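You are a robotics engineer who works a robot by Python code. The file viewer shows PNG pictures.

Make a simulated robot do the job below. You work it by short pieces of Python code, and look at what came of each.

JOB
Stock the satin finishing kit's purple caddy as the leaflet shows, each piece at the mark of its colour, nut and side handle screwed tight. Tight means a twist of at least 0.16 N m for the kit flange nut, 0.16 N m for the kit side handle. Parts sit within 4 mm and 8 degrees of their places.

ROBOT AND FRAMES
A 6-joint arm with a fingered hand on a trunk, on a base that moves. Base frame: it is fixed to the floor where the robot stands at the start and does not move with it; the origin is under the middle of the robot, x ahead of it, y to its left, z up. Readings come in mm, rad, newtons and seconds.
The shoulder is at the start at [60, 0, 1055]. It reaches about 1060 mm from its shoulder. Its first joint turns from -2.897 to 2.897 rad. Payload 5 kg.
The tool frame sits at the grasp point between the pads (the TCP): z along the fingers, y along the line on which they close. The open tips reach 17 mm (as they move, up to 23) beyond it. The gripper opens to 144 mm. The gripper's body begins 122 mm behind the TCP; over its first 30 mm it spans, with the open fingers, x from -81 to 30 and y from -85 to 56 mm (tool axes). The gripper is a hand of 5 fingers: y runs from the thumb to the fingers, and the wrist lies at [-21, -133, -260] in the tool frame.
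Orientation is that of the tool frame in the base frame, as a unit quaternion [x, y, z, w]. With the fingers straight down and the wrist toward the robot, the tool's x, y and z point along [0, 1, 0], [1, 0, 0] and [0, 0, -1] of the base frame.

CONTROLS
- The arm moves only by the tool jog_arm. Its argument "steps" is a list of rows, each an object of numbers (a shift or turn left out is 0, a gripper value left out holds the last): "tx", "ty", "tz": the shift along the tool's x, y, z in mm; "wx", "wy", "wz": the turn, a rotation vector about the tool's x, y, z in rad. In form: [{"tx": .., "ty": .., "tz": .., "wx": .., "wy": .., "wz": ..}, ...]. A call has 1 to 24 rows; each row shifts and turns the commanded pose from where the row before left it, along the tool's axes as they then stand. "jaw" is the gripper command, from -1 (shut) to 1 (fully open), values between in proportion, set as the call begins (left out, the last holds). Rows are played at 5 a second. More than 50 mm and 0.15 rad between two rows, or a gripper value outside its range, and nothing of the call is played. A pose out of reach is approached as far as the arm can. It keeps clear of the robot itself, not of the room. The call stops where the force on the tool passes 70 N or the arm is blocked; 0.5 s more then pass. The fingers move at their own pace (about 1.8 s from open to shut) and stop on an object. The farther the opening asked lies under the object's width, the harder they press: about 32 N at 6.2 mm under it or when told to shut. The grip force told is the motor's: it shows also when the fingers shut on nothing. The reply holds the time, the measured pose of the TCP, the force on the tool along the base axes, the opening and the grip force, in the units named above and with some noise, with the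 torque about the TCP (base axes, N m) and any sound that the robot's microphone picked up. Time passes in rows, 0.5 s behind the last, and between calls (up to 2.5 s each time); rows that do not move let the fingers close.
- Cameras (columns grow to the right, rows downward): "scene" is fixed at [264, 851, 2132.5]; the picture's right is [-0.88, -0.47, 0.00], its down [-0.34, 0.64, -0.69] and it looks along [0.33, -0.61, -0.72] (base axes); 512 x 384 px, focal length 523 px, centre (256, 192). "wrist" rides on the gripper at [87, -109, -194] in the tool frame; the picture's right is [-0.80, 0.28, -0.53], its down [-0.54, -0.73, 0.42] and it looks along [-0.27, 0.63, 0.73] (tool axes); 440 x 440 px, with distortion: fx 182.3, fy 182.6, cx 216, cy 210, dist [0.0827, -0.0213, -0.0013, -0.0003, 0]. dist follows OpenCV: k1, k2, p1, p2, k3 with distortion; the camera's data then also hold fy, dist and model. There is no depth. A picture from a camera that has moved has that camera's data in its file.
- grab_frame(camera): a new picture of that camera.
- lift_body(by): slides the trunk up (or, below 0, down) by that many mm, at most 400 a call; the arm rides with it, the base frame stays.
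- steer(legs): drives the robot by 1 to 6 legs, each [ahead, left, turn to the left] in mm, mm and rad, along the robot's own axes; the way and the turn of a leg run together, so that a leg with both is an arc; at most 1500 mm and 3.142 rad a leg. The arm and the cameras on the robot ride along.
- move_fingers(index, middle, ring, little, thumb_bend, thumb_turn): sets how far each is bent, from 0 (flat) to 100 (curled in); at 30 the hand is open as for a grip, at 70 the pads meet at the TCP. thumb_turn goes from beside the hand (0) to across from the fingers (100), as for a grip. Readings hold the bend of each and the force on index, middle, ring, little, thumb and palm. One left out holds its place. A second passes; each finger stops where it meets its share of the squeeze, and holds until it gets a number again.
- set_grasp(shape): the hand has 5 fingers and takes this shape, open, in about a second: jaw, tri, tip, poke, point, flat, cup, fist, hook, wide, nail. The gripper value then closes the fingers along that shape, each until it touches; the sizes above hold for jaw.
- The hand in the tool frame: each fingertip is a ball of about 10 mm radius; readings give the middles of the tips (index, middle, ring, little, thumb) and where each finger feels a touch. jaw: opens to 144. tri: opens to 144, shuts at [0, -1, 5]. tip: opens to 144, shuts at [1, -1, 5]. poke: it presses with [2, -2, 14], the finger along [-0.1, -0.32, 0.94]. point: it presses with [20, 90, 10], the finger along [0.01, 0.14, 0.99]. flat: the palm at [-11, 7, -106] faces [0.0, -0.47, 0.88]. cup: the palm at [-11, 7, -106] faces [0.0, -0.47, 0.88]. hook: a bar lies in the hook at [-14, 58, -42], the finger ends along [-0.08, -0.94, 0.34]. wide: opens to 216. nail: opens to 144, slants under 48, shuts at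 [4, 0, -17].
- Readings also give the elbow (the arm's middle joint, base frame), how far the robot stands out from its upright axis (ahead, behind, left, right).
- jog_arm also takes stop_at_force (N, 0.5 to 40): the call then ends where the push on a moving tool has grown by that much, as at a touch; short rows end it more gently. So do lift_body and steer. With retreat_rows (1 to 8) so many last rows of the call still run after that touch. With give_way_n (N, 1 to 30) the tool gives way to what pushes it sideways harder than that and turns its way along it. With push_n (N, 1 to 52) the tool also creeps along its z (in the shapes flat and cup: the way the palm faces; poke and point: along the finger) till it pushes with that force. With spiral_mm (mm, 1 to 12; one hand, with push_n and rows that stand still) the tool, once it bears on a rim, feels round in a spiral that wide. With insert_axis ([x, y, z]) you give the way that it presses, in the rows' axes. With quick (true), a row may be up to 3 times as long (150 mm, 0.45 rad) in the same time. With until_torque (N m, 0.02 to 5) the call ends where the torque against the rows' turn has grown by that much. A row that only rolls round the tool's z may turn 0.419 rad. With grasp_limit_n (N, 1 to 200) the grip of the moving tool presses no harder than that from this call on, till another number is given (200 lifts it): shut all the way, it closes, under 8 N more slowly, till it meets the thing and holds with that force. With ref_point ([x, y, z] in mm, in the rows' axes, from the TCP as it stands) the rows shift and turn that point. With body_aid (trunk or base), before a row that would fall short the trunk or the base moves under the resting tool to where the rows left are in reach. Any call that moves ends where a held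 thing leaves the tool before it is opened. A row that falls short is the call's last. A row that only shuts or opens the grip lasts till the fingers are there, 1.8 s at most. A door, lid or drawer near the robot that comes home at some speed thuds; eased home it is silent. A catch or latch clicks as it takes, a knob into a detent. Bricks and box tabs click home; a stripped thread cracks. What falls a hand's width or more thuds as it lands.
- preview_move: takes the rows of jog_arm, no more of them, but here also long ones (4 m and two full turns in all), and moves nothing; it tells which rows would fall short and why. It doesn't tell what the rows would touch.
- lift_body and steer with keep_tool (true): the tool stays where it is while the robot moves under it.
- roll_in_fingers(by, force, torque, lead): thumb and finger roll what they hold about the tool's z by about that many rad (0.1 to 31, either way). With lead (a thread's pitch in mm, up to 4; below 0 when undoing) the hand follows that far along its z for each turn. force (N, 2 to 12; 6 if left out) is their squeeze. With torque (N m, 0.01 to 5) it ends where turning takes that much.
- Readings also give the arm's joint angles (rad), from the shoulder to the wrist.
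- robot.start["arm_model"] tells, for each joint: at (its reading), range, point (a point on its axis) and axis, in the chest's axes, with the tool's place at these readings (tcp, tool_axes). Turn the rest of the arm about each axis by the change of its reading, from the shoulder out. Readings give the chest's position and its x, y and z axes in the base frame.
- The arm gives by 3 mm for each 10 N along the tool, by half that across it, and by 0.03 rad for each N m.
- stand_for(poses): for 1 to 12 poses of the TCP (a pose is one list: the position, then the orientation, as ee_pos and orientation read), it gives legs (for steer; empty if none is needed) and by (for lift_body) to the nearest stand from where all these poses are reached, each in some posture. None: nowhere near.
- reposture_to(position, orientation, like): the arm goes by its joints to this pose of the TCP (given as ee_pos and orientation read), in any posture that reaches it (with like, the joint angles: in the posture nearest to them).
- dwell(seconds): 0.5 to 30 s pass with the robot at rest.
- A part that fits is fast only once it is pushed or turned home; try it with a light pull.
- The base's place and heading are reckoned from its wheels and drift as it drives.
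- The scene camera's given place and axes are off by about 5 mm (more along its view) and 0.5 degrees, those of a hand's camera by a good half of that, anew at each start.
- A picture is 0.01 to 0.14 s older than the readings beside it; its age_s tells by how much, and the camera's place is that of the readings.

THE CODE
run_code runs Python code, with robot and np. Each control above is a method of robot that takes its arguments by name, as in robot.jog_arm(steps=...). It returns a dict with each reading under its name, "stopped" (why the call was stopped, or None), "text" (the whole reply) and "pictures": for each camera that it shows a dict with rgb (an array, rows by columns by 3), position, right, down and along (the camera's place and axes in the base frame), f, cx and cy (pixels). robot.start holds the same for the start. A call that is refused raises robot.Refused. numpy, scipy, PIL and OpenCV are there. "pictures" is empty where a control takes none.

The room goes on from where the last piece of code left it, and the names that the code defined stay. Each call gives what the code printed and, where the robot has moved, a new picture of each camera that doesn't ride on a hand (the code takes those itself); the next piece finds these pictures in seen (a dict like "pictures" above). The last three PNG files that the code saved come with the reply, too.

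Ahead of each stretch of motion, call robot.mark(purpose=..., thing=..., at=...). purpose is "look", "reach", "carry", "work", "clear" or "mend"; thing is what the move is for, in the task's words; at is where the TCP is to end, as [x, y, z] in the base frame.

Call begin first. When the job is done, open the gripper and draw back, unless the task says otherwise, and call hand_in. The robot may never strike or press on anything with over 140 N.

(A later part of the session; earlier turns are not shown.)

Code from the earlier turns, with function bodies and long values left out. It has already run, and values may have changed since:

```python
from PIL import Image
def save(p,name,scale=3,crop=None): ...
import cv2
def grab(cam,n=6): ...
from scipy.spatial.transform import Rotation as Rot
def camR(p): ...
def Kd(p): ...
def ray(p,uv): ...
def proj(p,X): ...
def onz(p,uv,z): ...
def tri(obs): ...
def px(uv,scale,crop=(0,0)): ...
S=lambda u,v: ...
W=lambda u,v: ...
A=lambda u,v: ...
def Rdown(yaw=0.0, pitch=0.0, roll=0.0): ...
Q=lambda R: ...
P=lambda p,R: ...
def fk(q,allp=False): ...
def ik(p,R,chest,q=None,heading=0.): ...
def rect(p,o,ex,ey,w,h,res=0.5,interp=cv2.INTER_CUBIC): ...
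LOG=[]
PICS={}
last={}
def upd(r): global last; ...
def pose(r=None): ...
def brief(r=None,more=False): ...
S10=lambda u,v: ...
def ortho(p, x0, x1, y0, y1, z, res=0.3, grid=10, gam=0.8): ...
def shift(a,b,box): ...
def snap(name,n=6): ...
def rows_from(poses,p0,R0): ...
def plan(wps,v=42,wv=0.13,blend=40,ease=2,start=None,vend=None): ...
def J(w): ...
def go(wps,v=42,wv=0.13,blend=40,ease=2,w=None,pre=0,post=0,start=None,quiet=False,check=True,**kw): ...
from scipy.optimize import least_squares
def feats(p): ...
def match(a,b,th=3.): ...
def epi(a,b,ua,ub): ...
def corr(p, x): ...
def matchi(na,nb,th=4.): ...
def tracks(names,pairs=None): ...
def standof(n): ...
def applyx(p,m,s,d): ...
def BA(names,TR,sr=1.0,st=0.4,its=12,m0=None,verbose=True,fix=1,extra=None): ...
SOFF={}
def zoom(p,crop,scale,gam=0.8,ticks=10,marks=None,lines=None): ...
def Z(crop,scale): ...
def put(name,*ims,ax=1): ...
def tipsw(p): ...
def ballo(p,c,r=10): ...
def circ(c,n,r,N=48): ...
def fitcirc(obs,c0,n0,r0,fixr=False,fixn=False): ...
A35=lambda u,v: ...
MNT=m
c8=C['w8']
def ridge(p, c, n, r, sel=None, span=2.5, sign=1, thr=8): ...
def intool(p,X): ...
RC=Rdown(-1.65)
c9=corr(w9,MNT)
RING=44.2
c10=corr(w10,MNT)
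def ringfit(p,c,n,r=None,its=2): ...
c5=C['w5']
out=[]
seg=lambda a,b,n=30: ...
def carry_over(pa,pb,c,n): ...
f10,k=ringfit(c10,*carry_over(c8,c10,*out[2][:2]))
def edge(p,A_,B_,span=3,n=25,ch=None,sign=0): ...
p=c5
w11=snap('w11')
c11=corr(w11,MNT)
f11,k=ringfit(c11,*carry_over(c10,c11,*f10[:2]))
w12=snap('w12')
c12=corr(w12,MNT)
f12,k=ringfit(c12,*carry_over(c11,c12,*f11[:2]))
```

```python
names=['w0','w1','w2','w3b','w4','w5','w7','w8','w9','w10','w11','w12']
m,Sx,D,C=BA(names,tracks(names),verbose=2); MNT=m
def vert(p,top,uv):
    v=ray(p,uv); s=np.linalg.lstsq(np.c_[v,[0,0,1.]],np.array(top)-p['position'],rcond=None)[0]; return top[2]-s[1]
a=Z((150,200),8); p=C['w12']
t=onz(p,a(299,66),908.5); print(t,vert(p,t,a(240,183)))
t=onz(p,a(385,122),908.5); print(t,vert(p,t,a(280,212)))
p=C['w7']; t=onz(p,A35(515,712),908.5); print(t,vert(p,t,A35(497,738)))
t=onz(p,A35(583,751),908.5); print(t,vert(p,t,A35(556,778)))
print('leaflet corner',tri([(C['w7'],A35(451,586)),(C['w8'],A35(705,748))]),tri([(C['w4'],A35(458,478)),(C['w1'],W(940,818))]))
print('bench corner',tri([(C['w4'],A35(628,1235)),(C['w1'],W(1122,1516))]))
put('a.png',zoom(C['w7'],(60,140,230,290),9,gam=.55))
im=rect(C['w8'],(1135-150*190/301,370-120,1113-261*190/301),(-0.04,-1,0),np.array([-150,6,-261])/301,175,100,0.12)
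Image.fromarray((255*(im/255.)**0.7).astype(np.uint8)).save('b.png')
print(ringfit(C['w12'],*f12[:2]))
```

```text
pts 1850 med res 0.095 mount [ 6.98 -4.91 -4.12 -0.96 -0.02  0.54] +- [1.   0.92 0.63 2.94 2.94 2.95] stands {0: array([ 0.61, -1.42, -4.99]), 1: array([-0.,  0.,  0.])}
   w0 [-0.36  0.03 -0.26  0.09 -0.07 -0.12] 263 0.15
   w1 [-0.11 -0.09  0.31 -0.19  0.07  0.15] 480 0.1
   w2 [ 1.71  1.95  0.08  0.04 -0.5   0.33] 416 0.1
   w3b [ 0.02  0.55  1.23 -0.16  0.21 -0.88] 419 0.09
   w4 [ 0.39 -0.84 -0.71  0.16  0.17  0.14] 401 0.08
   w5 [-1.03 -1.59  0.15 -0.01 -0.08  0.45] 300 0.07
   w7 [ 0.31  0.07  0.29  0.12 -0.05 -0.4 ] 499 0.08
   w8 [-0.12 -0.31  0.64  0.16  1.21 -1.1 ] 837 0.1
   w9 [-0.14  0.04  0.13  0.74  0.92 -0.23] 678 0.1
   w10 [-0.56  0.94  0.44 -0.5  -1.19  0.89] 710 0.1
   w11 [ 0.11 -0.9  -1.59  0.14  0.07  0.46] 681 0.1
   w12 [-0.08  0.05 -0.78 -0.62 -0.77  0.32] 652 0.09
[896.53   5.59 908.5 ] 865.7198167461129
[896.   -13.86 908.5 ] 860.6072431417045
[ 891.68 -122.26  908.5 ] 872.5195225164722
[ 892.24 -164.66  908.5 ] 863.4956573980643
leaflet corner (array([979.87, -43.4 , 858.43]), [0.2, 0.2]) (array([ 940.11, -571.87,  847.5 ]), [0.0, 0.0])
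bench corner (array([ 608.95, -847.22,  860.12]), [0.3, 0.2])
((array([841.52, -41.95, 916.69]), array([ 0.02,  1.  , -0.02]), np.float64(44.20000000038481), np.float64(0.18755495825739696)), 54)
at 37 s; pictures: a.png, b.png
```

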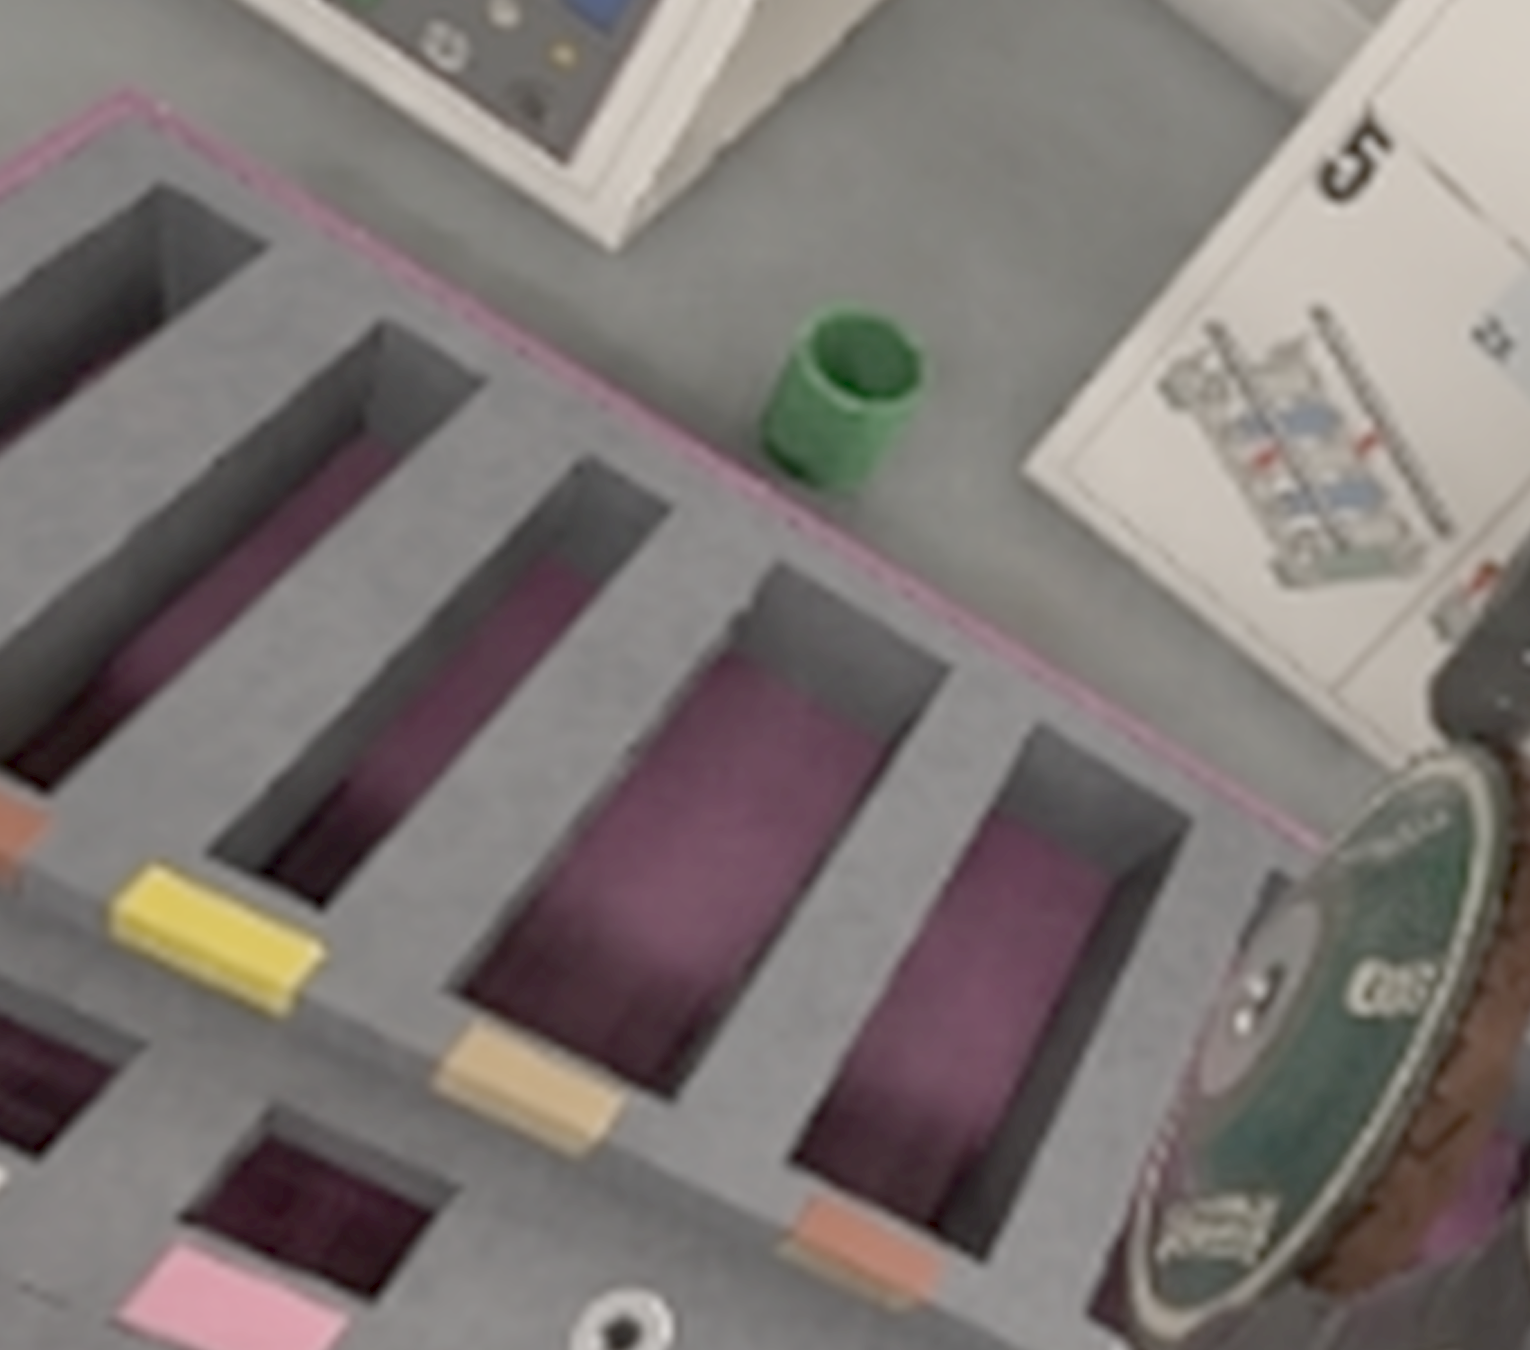

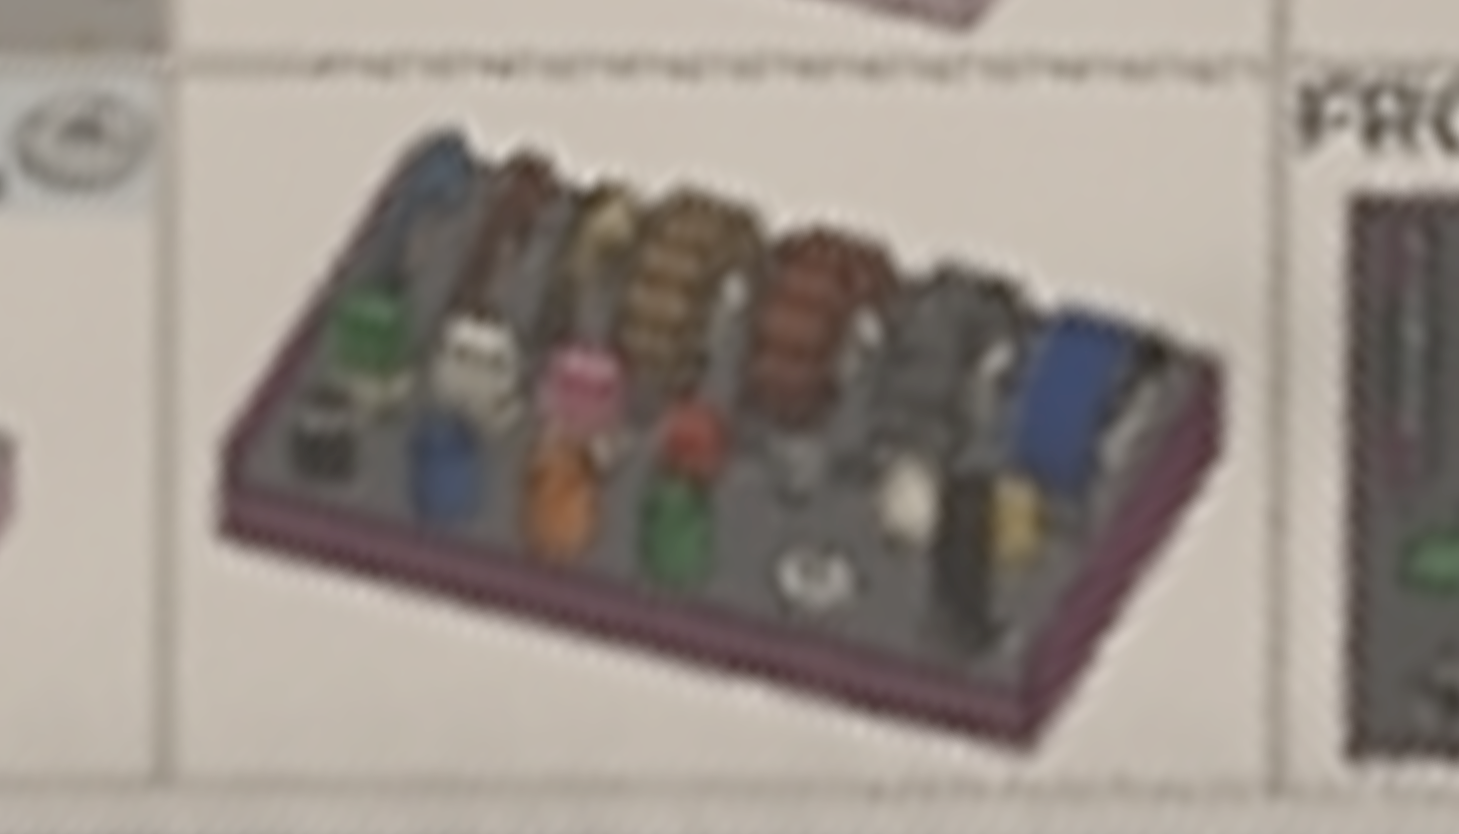

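```python
a=Z((60,140),9); p=C['w7']
for u,v in [((1193,820),(1112,878)),((385,320),(365,432)),((780,563),(737,652)),((587,455),(550,555))]:
    t=onz(p,a(*u),908.5); print(t,vert(p,t,a(*v)))
for u,v in [((270,1105),(266,1135))]:
    t=onz(p,a(*u),887.5); print(t,vert(p,t,a(*v)))
```

```text
[ 889.43 -229.96  908.5 ] 862.7565938886946
[894.81 -35.95 908.5 ] 864.2462442370688
[ 892.43 -121.9   908.5 ] 863.6108317937847
[891.38 -79.32 908.5 ] 862.5746052434177
[ 762.99 -106.23  887.5 ] 862.6824552728364
at 37 s; pictures: none, as the robot has not moved
```

```python
RY=Rdown(-1.3)
p0=pose()[0]
robot.mark(purpose='clear',thing='red disc',at=[843,-47.5,1010])
r=go([(p0+[0,0,72],RC)],v=30,w=116,pre=3,ease=1)
robot.mark(purpose='reach',thing='blue disc',at=[704.5,-678.2,936])
r=go([((704.5,-678.2,1012),RY),((704.5,-678.2,936),RY)],v=46,blend=25)
w13=snap('w13'); c13=corr(w13,MNT)
f13,k=ringfit(c13,*carry_over(C['w5'],c13,*out[0][:2])); print(f13,k,intool(c13,f13[0]))
put('a.png',zoom(c13,(0,60,280,340),5,gam=.7,lines=[circ(f13[0],f13[1],RING)]+[ballo(c13,t,8) for t in tipsw(c13)]))
```

```text
t 40.4 p [ 842.6  -47.1 1005.4] yaw -1.8 zax [-0. -0. -1.] F [0.7, 0.0, 0.3] M [0.0, 0.01, 0.01] w 116.3 gf 0.1 ff [0.0, 0.1, 0.1, 0.0, 0.1, 0.1] STOP: None
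    {"joints allow a turn about the tool's z of": [1.222, -2.094]}
t 44.5 p [ 703.7 -680.3  935.8] yaw -1.1 zax [ 0.  0. -1.] F [-0.4, 0.5, 1.1] M [0.03, 0.02, -0.01] w 116.3 gf 0.0 ff [0.1, 0.0, 0.0, 0.0, 0.1, 0.0] STOP: None
    {"joints allow a turn about the tool's z of": [0.524, -1.396]}
(array([ 698.2 , -671.9 ,  923.63]), array([ 0.01,  1.  , -0.07]), np.float64(44.199999998683374), np.float64(0.5416631311715733)) 31 [ 8.27 -5.72 12.15]
at 44 s; pictures: scene, a.png
```

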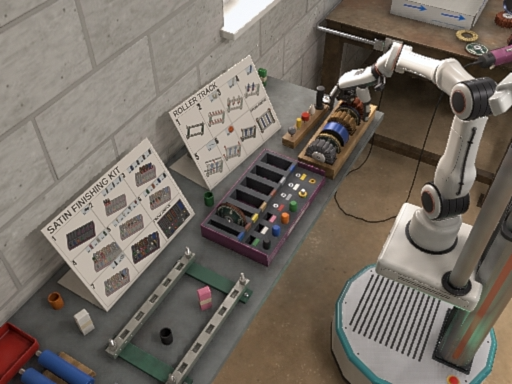

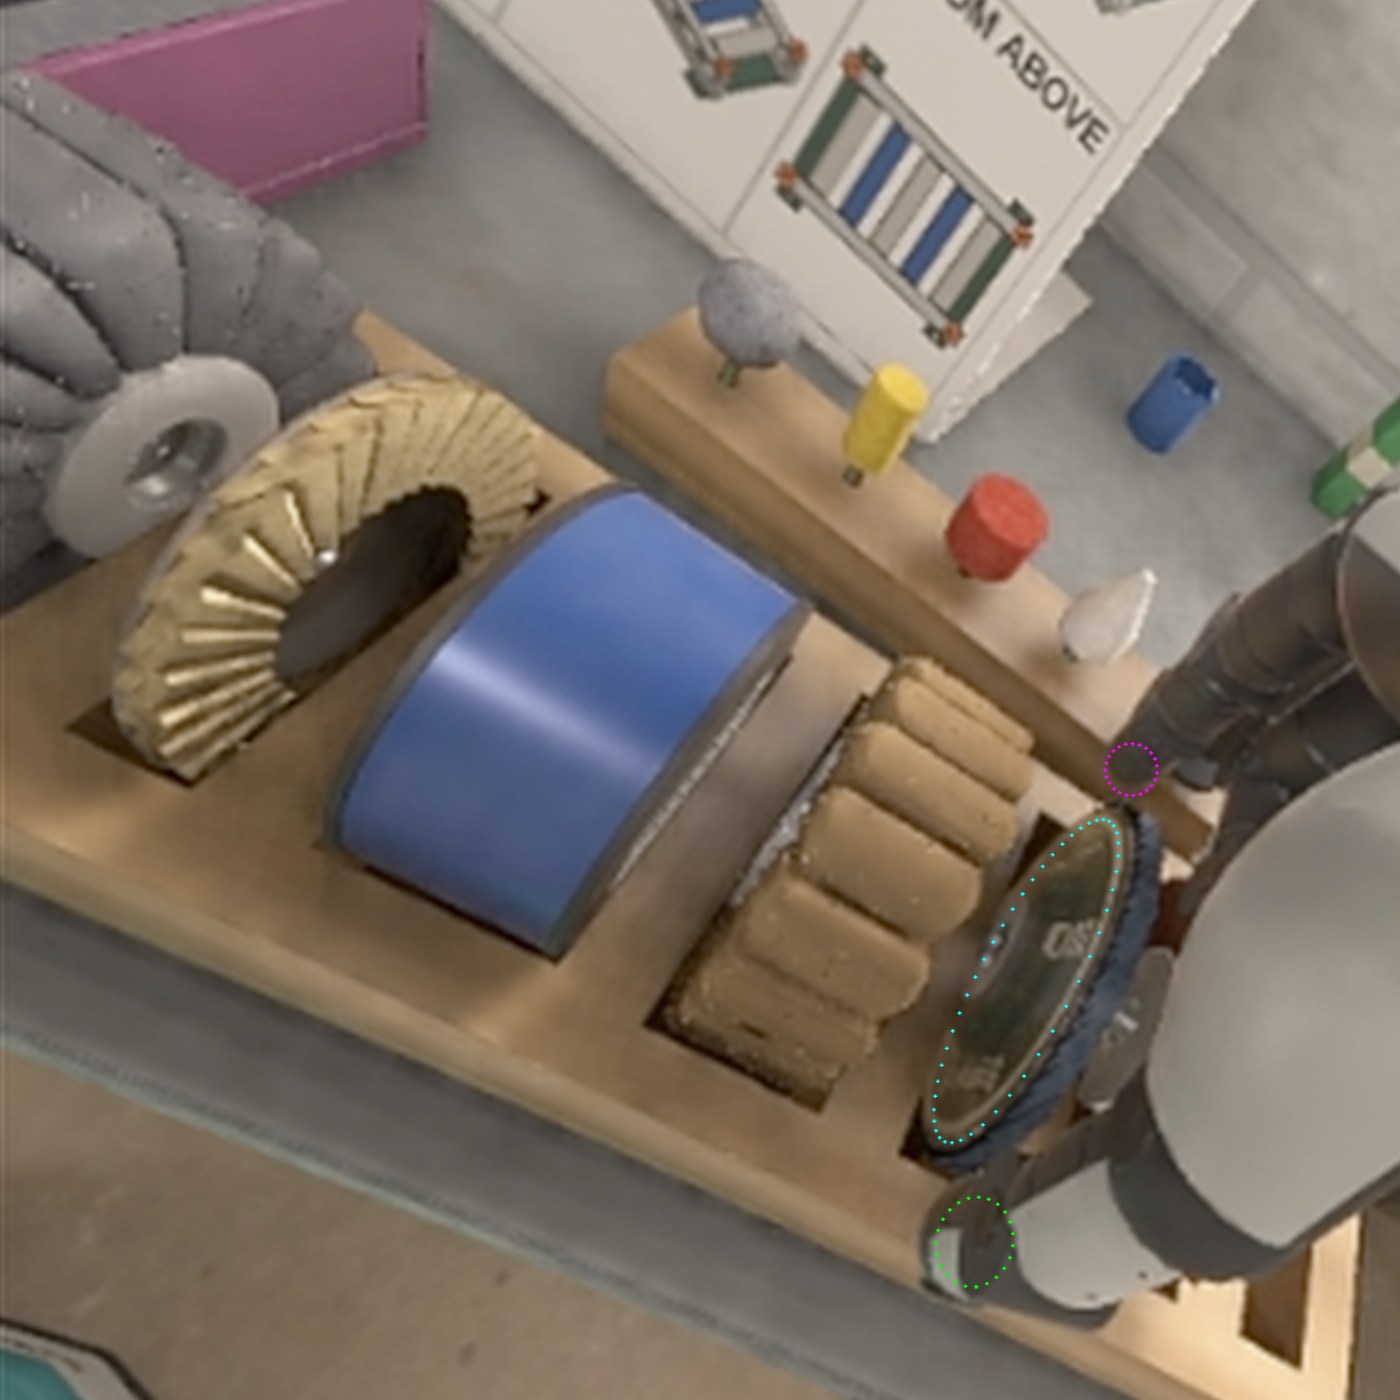

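```python
CMD=None
def go(wps,v=42,wv=0.13,blend=40,ease=2,w=None,pre=0,post=0,quiet=False,check=True,chain=False,**kw):
    global CMD
    rows,poses=plan(wps,v,wv,blend,ease,CMD if (chain and CMD is not None) else None)
    rows=[{'tx':0.}]*pre+rows+[{'tx':0.}]*post
    if w is not None: kw['jaw']=J(w)
    if check and len(rows)<=24:
        t=robot.preview_move(steps=rows)['text']
        if 'every row is in reach' not in t: print('PREVIEW:',t); raise RuntimeError('short')
    while rows:
        r=upd(robot.jog_arm(steps=rows[:24],**kw)); rows=rows[24:]
        LOG.append({k:v for k,v in r.items() if k not in('pictures',)})
        if r['stopped']: break
    CMD=None if (r['stopped'] or 'push_n' in kw or 'give_way_n' in kw) else poses[-1]
    if not quiet: brief(r)
    return r
def brief(r=None,more=False):
    r=r or last
    p,R=pose(r)
    print('t',r['t'],'p',p,'yaw %.1f'%np.degrees(np.arctan2(R[1,1],R[0,1])),'z',np.round(R[:2,2]*57.3,1),'F',r['force'],'M',r['moment'],'w',r['grip_width'],'gf',r['finger_force'],'ff',r['finger forces'],'STOP:',(r['stopped'] or '')[:90])
    extra=[k for k in r if k not in robot.start and not k.startswith(('joints allow','stopped in'))]
    if extra: print('   ',{k:r[k] for k in extra})
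    if more: print('   tips',r['fingertips'],'bend',r['bend'],'q',r['joint angles'],'base',r['robot x, y, heading'],'chest',r['chest position'])
robot.mark(purpose='reach',thing='blue disc',at=[703,-678.3,936])
r=go([((703,-678.3,936),RY)],v=10,ease=0,w=0,post=3,grasp_limit_n=12)
w14=snap('w14'); c14=corr(w14,MNT)
f14,k=ringfit(c14,*carry_over(C['w8'],c14,*ringfit(C['w8'],*out[2][:2])[0][:2])); print(f14,k,intool(c14,f14[0]))
names=['w1','w2','w3b','w4','w5','w13','w14']
_,_,_,C2=BA(names,tracks(names),verbose=1); C.update(C2)
put('a.png',ortho(C['w13'],630,800,-720,-400,903.5,0.22),ortho(C['w1'],630,800,-720,-400,903.5,0.22),ax=0)
put('b.png',zoom(c14,(170,210,250,310),9,gam=.7,lines=[circ(f14[0],f14[1],RING)]))
```

```text
t 46.5 p [ 703.  -676.1  935.9] yaw -1.6 z [-0.  -0.2] F [1.7, -1.3, 1.8] M [-0.03, -0.08, -0.01] w 91.9 gf 11.4 ff [9.6, 0.1, 0.1, 0.1, 8.6, 0.0] STOP: 
    {'mean force': [0.51, -0.05, 0.52], 'touch': [[-3.0, 47.4, 8.5], None, None, None, [-2.4, -50.4, 7.0]]}
(array([ 702.58, -672.95,  914.97]), array([ 0.02,  1.  , -0.03]), np.float64(44.19999999871434), np.float64(0.5667976751986042)) 51 [ 3.19 -0.51 20.92]
pts 875 med res 0.097 mount [ 9.3  -3.85 -5.59  0.18  0.92  0.04] +- [1.66 1.88 2.42 2.98 2.97 2.98] stands {1: array([-0., -0., -0.])}
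at 46 s; pictures: scene, a.png, b.png
```

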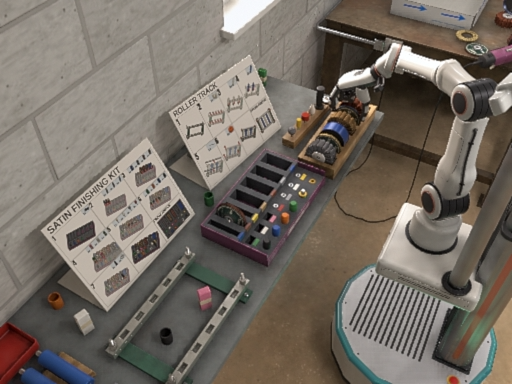

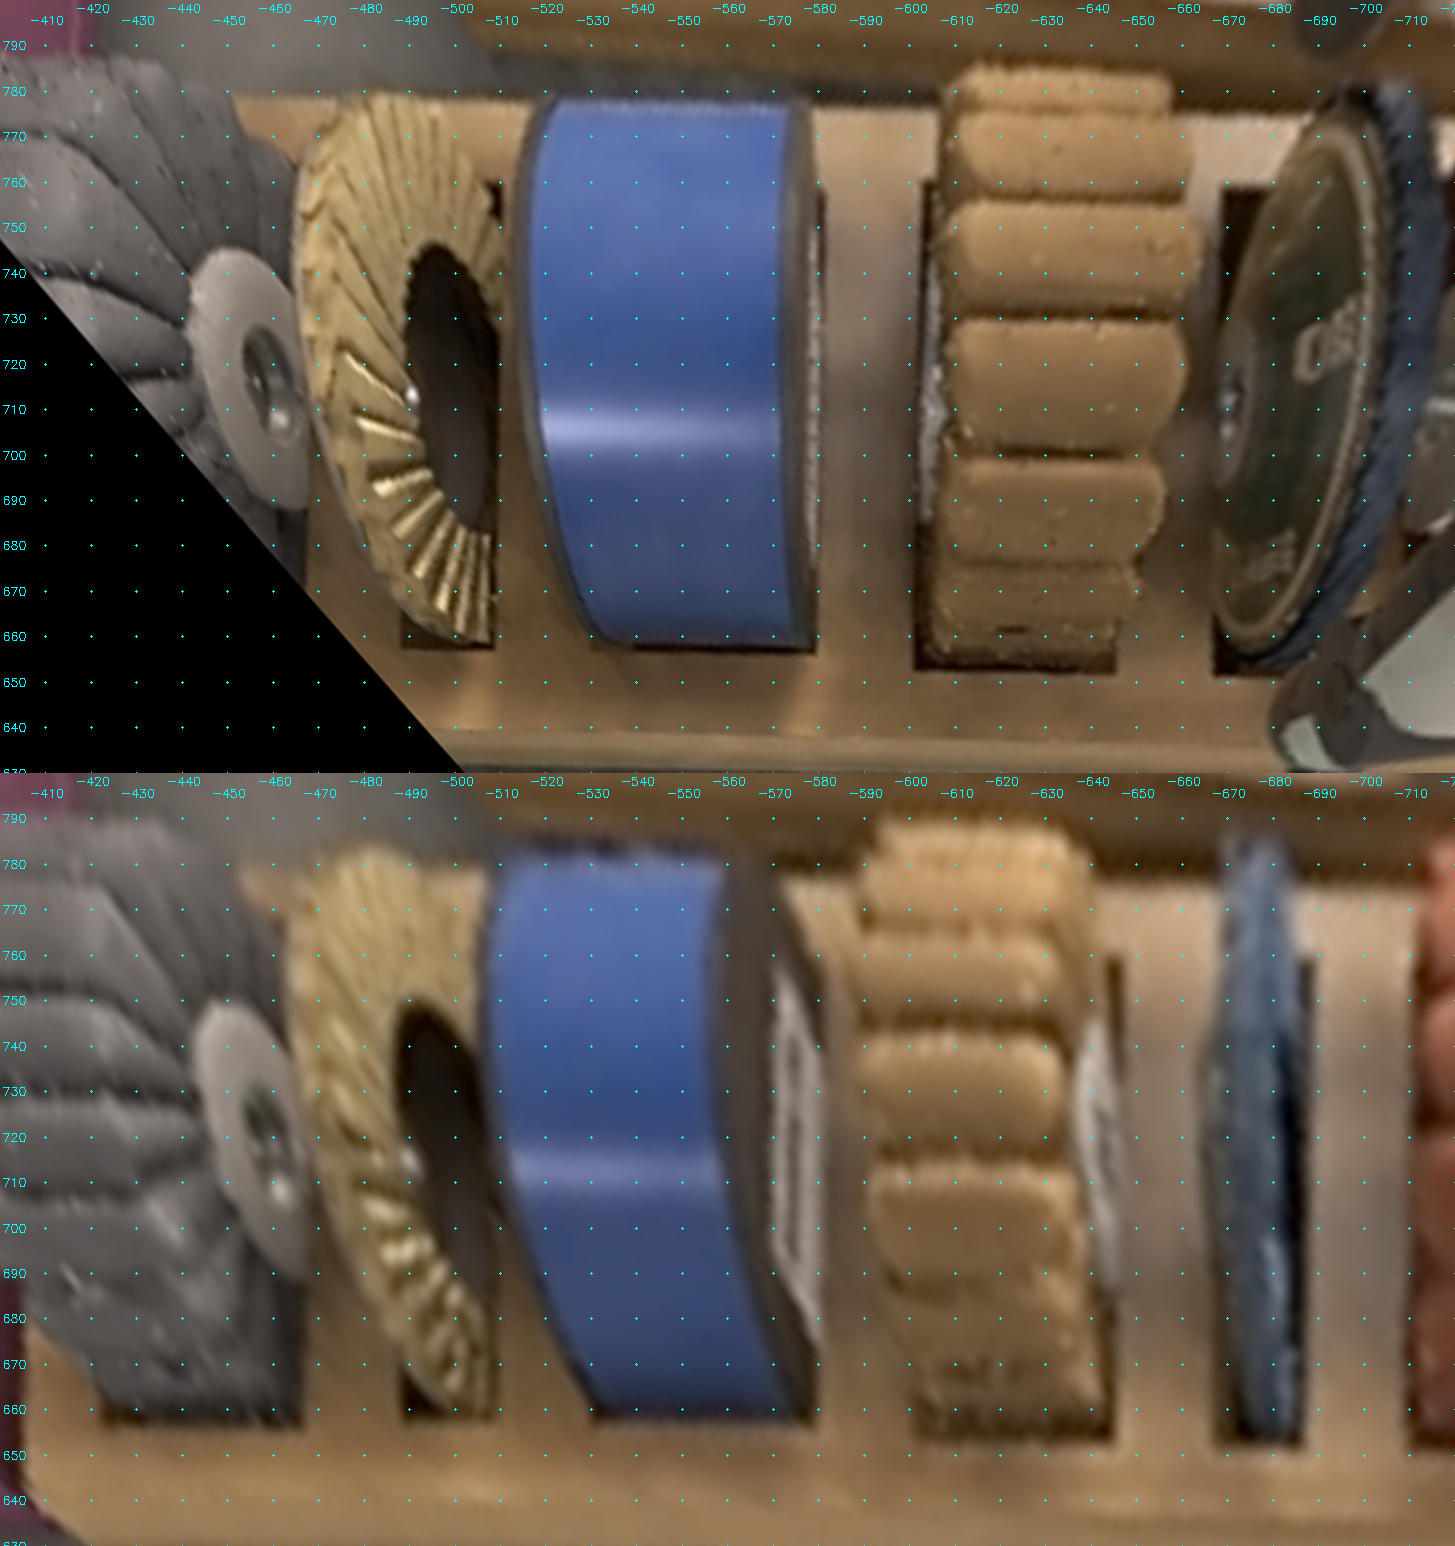

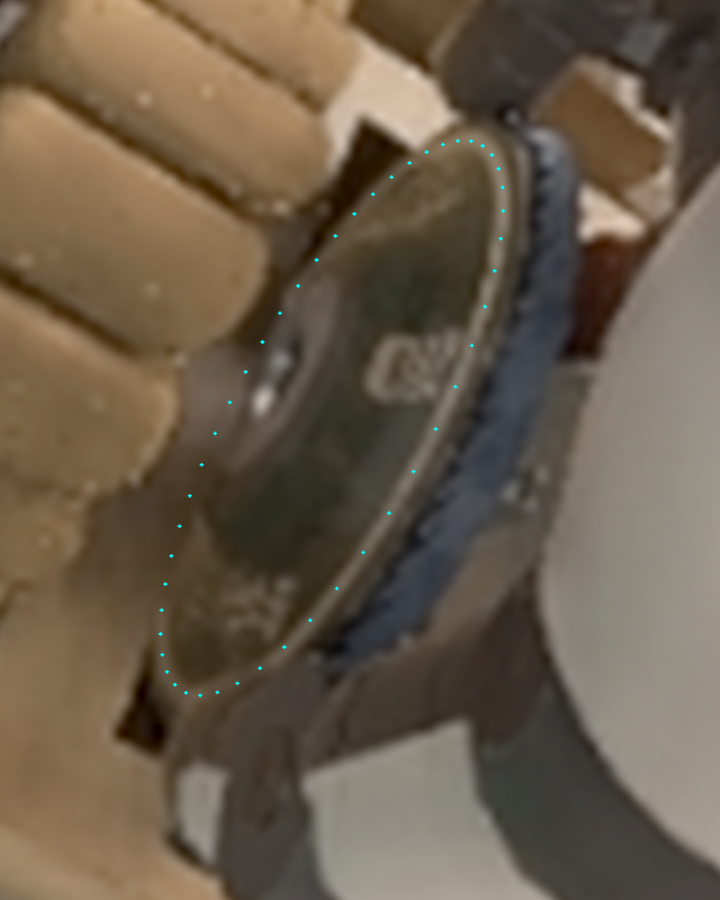

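```python
KF={}
def buildmap(Cs,TR,maxe=0.6):
    global KF
    KF={n:{} for n in Cs}
    for t in TR:
        t=[(n,uv) for n,uv in t if n in Cs]
        if len(t)<2: continue
        vs=np.array([ray(Cs[n],uv) for n,uv in t])
        if np.degrees(np.arccos(np.clip((vs@vs.T).min(),-1,1)))<8: continue
        x,e=tri([(Cs[n],np.array(uv)) for n,uv in t])
        if max(e)>maxe or x[0]>1350 or x[2]<700: continue
        for n,uv in t: KF[n][uv]=x
    for n in list(KF):
        kp,de=feats(PICS[n]); idx=[i for i,u in enumerate(kp) if (round(float(u[0]),2),round(float(u[1]),2)) in KF[n]]
        KF[n]=(de[idx],np.array([KF[n][(round(float(kp[i,0]),2),round(float(kp[i,1]),2))] for i in idx]).reshape(-1,3),Cs[n])
def loc(p,k=4,gate=6,verbose=True):
    c0=applyx(p,MNT,SOFF.get(p.get('stand',1),np.zeros(3)),np.zeros(6))
    kp,de=feats(p)
    near=sorted(KF,key=lambda n:np.linalg.norm(KF[n][2]['position']-c0['position'])+300*np.linalg.norm(camR(KF[n][2])-camR(c0)))[:k]
    U=[];X=[];used=set()
    for n in near:
        d,x,_=KF[n]
        if len(d)<5: continue
        for a,b in cv2.BFMatcher().knnMatch(de,d,k=2):
            if a.distance<0.75*b.distance and a.queryIdx not in used and np.linalg.norm(proj(c0,x[a.trainIdx])-kp[a.queryIdx])<gate:
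                used.add(a.queryIdx);U.append(kp[a.queryIdx]);X.append(x[a.trainIdx])
    U=np.array(U);X=np.array(X);d=np.zeros(6)
    if len(U)<8:
        print('loc: few',len(U)); return c0
    for fs in (2,.6,.25):
        s=least_squares(lambda d:np.r_[(proj(corr(c0,d),X)-U).ravel(),d*0.15/np.array([2,2,2,1.2,1.2,1.2])*(1 if gate<=6 else .1)],d,loss='cauchy',f_scale=fs);d=s.x
    c=corr(c0,d); e=np.linalg.norm(proj(c,X)-U,axis=1)
    if verbose: print('loc n',len(U),'inl',(e<.5).sum(),'med',np.median(e).round(2),'shift',c['position']-c0['position'],'rot',d[:3])
    return c
names=['w0','w1','w2','w3b','w4','w5','w7','w8','w9','w10','w12','w13','w14']
TR=tracks(names); m,Sx,D,C=BA(names,TR,sr=1.2,st=0.7,verbose=1); MNT=m; SOFF.update(Sx); buildmap(C,TR)
# tool pose from the camera
tt=[];rr_=[]
for n in names[2:]:
    pe,Re=PICS[n]['ee'];tt.append(Re.T@(C[n]['position']-pe));rr_.append(Rot.from_matrix(Re.T@camR(C[n])).as_rotvec())
print(np.array(tt)); TC=np.median(tt,0); RTC=Rot.from_rotvec(np.median(rr_,0)).as_matrix(); print(TC,np.std(rr_,0)*1000)
def tool(c):
    R=camR(c)@RTC.T; return c['position']-R@TC,R
def intool(c,X): pe,Re=tool(c); return (np.array(X)-pe)@Re
def tipsw(c):
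    pe,Re=tool(c); return pe+np.array(c['read']['fingertips'])[[0,4]]@Re.T
for n in ['w7','w8','w12']:
    p=C[n]; print(n,[np.median(edge(p,*e,n=14),0) for e in [((800,8,908.5),(860,6.5,908.5)),((800,-10.8,908.5),(880,-13,908.5)),((790.5,5,908.5),(790,-8,908.5)),((898,3,908.5),(897.5,-10,908.5))]])
f14,k=ringfit(C['w14'],*f14[:2]); print(f14,intool(C['w14'],f14[0]))
```

```text
pts 2004 med res 0.092 mount [ 6.96 -4.04 -3.91 -0.41  0.18  0.23] +- [1.3  1.25 0.82 2.96 2.95 2.96] stands {0: array([ 0.05, -1.67, -4.32]), 1: array([-0.,  0.,  0.])}
[[  89.27 -110.4  -192.5 ]
 [  88.96 -110.14 -192.2 ]
 [  89.55 -109.1  -193.44]
 [  89.36 -110.22 -191.68]
 [  87.97 -109.4  -192.97]
 [  89.35 -109.53 -192.99]
 [  89.32 -108.99 -193.97]
 [  88.78 -109.43 -193.17]
 [  89.69 -109.64 -193.61]
 [  88.63 -110.09 -193.37]
 [  89.24 -109.68 -193.52]]
[  89.27 -109.64 -193.17] [1.56 1.39 1.26]
w7 [array([830.36,   7.9 , 908.5 ]), array([839.69, -12.46, 908.5 ]), array([788.33,  -2.28, 908.5 ]), array([896.98,  -3.7 , 908.5 ])]
w8 [array([830.02,   7.5 , 908.5 ]), array([840.  , -12.86, 908.5 ]), array([788.52,  -1.52, 908.5 ]), array([897.  ,  -3.46, 908.5 ])]
w12 [array([830. ,   7.4, 908.5]), array([840.06, -13.05, 908.5 ]), array([788.43,  -1.45, 908.5 ]), array([897.17,  -3.41, 908.5 ])]
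(array([ 702.24, -673.12,  916.77]), array([ 0.02,  1.  , -0.03]), np.float64(44.20000002135004), np.float64(0.40436760057995597)) [ 3.28 -0.79 19.57]
at 46 s; pictures: none, as the robot has not moved
```

```python
robot.mark(purpose='carry',thing='blue disc',at=[843.5,-2.3,990])
p0=CMD[0]
r=go([(p0+[0,0,120],RY),((843.5,-2.3,1056),RC),((843.5,-2.3,992),RC)],v=48,blend=24,chain=True)
w15=snap('w15'); c15=loc(w15); print(tool(c15)[0])
f15,k=ringfit(c15,*carry_over(C['w14'],c15,*f14[:2])); print(f15,k,intool(c15,f15[0]))
put('a.png',zoom(c15,(140,190,280,340),7,gam=.7,lines=[circ(f15[0],f15[1],RING),seg((897,5.5,908.5),(788.5,8.6,908.5))]))
```

```text
t 47.4 p [ 703.9 -676.7  947.9] yaw -1.6 z [-0.2 -0.2] F [-0.1, -0.7, -0.5] M [0.01, -0.02, 0.0] w 47.1 gf 0.1 ff [0.0, 0.0, 0.1, 0.1, 0.0, 0.1] STOP: stopped in row 3: the held thing left the tool; the commanded pose is now the measured one
loc n 319 inl 253 med 0.19 shift [0.1  0.1  0.22] rot [-1.5   0.36 -0.23]
[ 702.89 -675.75  947.59]
(array([ 718.26, -685.44,  894.14]), array([0.02, 1.  , 0.07]), np.float64(44.19999999934055), np.float64(0.4451592394678418)) 13 [-9.09 15.75 53.44]
at 49 s; pictures: scene, a.png
```

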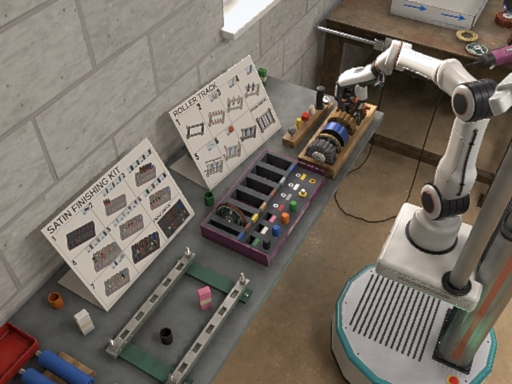

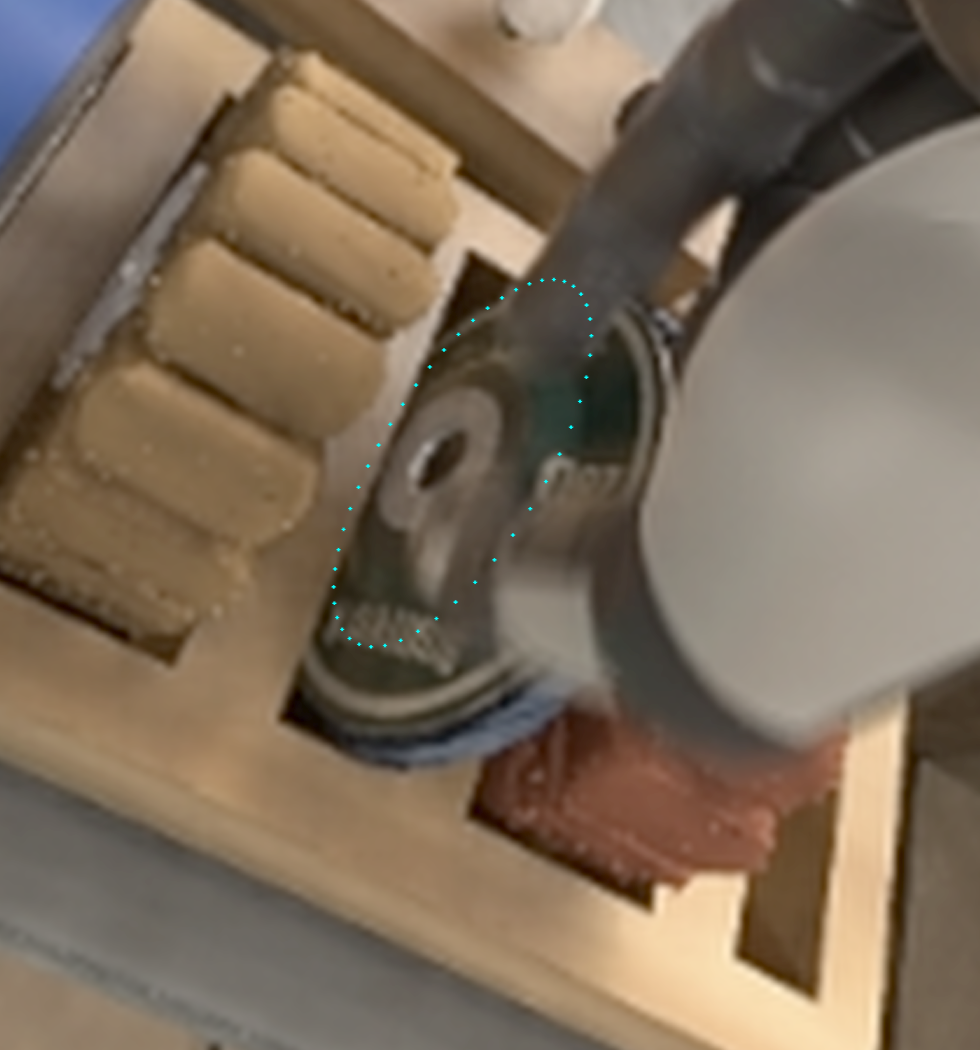

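```python
w16=snap('w16'); c16=loc(w16); sc=grab('scene')
put('a.png',zoom(c16,(140,190,280,340),7,gam=.7),zoom(sc,(310,70,390,160),9,gam=.7))
```

```text
loc n 330 inl 260 med 0.19 shift [0.1  0.3  0.36] rot [-1.74  0.35 -0.21]
at 49 s; pictures: a.png
```

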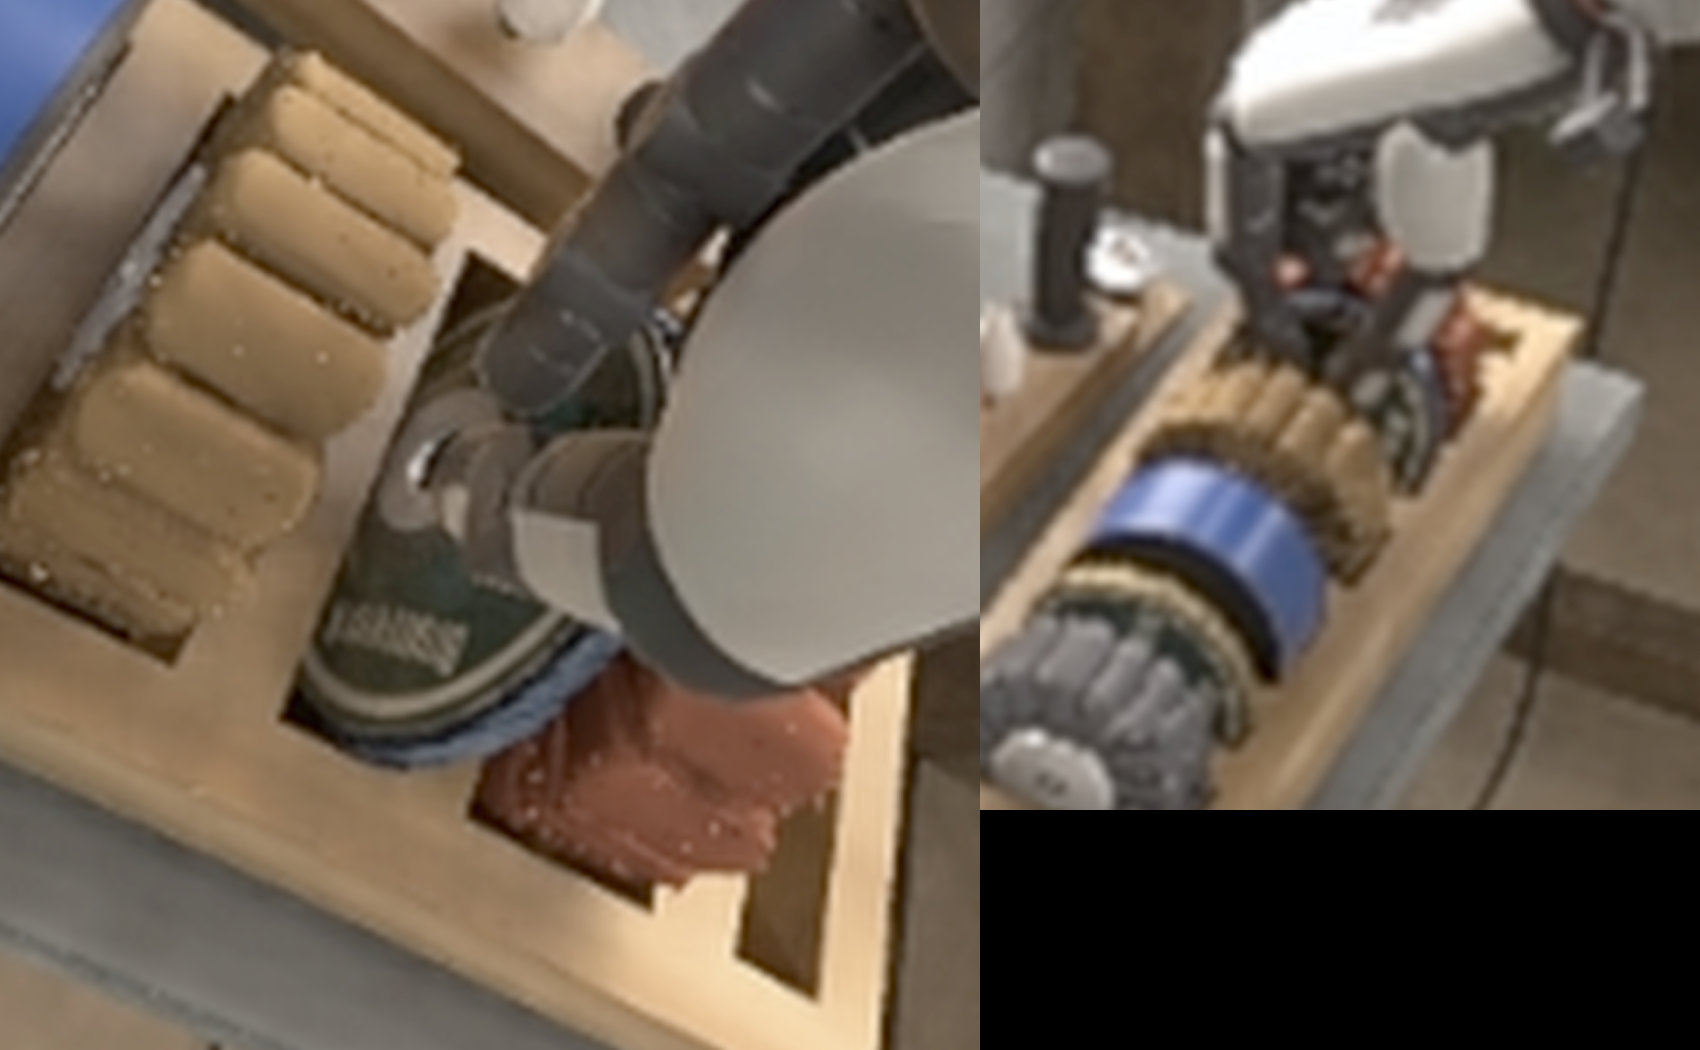

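```python
robot.mark(purpose='mend',thing='blue disc',at=[703,-678,948])
r=upd(robot.jog_arm(steps=[{'tx':0.}]*4,jaw=J(118))); brief(); CMD=None
w17=snap('w17'); c17=loc(w17); print(tool(c17)[0])
put('a.png',zoom(c17,(160,200,270,325),10,gam=.7))
```

```text
t 50.7 p [ 703.5 -676.4  947.5] yaw -1.6 z [-0.2 -0.2] F [-0.4, 0.8, 0.3] M [0.01, -0.03, -0.02] w 119.9 gf 0.1 ff [0.0, 0.1, 0.0, 0.0, 0.0, 0.0] STOP: 
    {'mean force': [-0.03, 0.21, 0.13]}
loc n 318 inl 259 med 0.19 shift [-0.05  0.1   0.46] rot [-1.63  0.02 -0.39]
[ 702.9  -675.87  947.63]
at 51 s; pictures: scene, a.png
```

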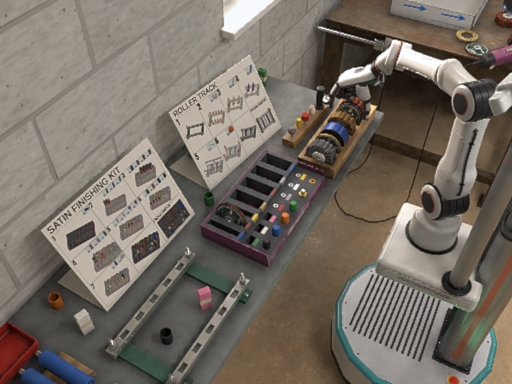

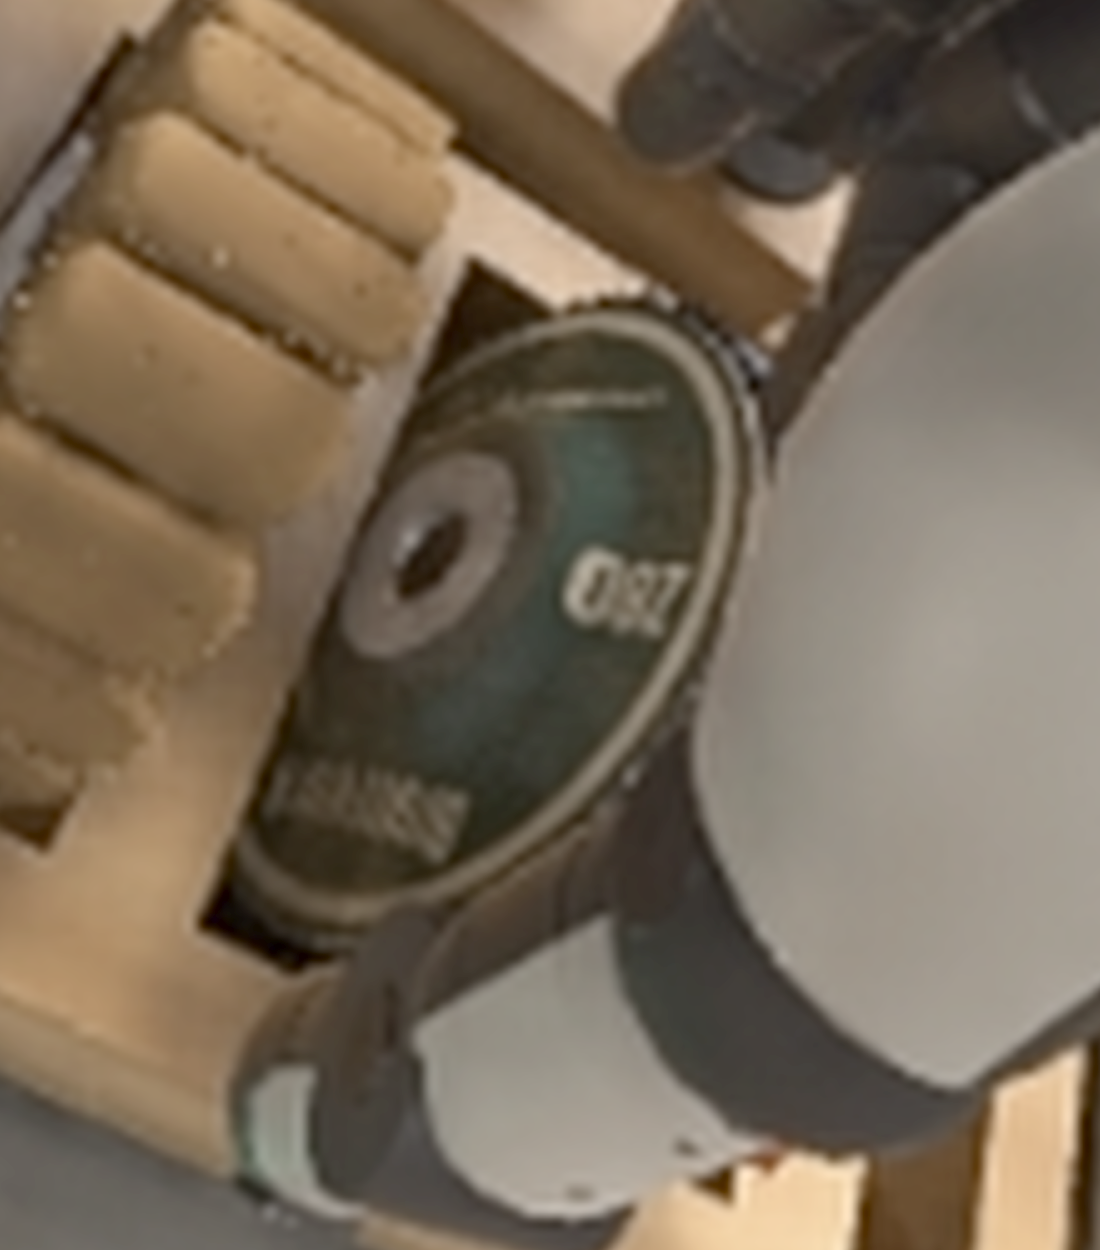

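```python
a=Z((160,200),10)
rp=[a(*u) for u in [(243,850),(300,898),(380,903),(470,870),(560,805),(645,715),(700,610),(730,490),(715,385),(660,332),(590,322),(520,345)]]
f=fitcirc([(c17,rp)],(703,-680,917),(0.02,1,.3),RING,fixr=True); print(f)
f17,k=ringfit(c17,*f[:2]); print(f17,k,np.degrees(np.arcsin(f17[1][2])))
put('a.png',zoom(c17,(160,200,270,325),7,gam=.7,lines=[circ(f17[0],f17[1],RING),circ(f17[0]-6.5*f17[1],f17[1],51)]))
print([ (l['t'],l.get('touch'),l['finger forces']) for l in LOG[-4:]])
```

```text
(array([ 700.76, -678.52,  920.64]), array([0.04, 0.96, 0.29]), np.float64(44.20000026659007), np.float64(0.377131530349308))
(array([ 701.73, -679.28,  918.08]), array([0.02, 0.96, 0.29]), np.float64(44.200000000291155), np.float64(0.3608842349350967)) 60 16.780813100012544
[(40.4, None, [0.0, 0.1, 0.1, 0.0, 0.1, 0.1]), (44.5, None, [0.1, 0.0, 0.0, 0.0, 0.1, 0.0]), (46.5, [[-3.0, 47.4, 8.5], None, None, None, [-2.4, -50.4, 7.0]], [9.6, 0.1, 0.1, 0.1, 8.6, 0.0]), (47.4, None, [0.0, 0.0, 0.1, 0.1, 0.0, 0.1])]
at 51 s; pictures: a.png
```

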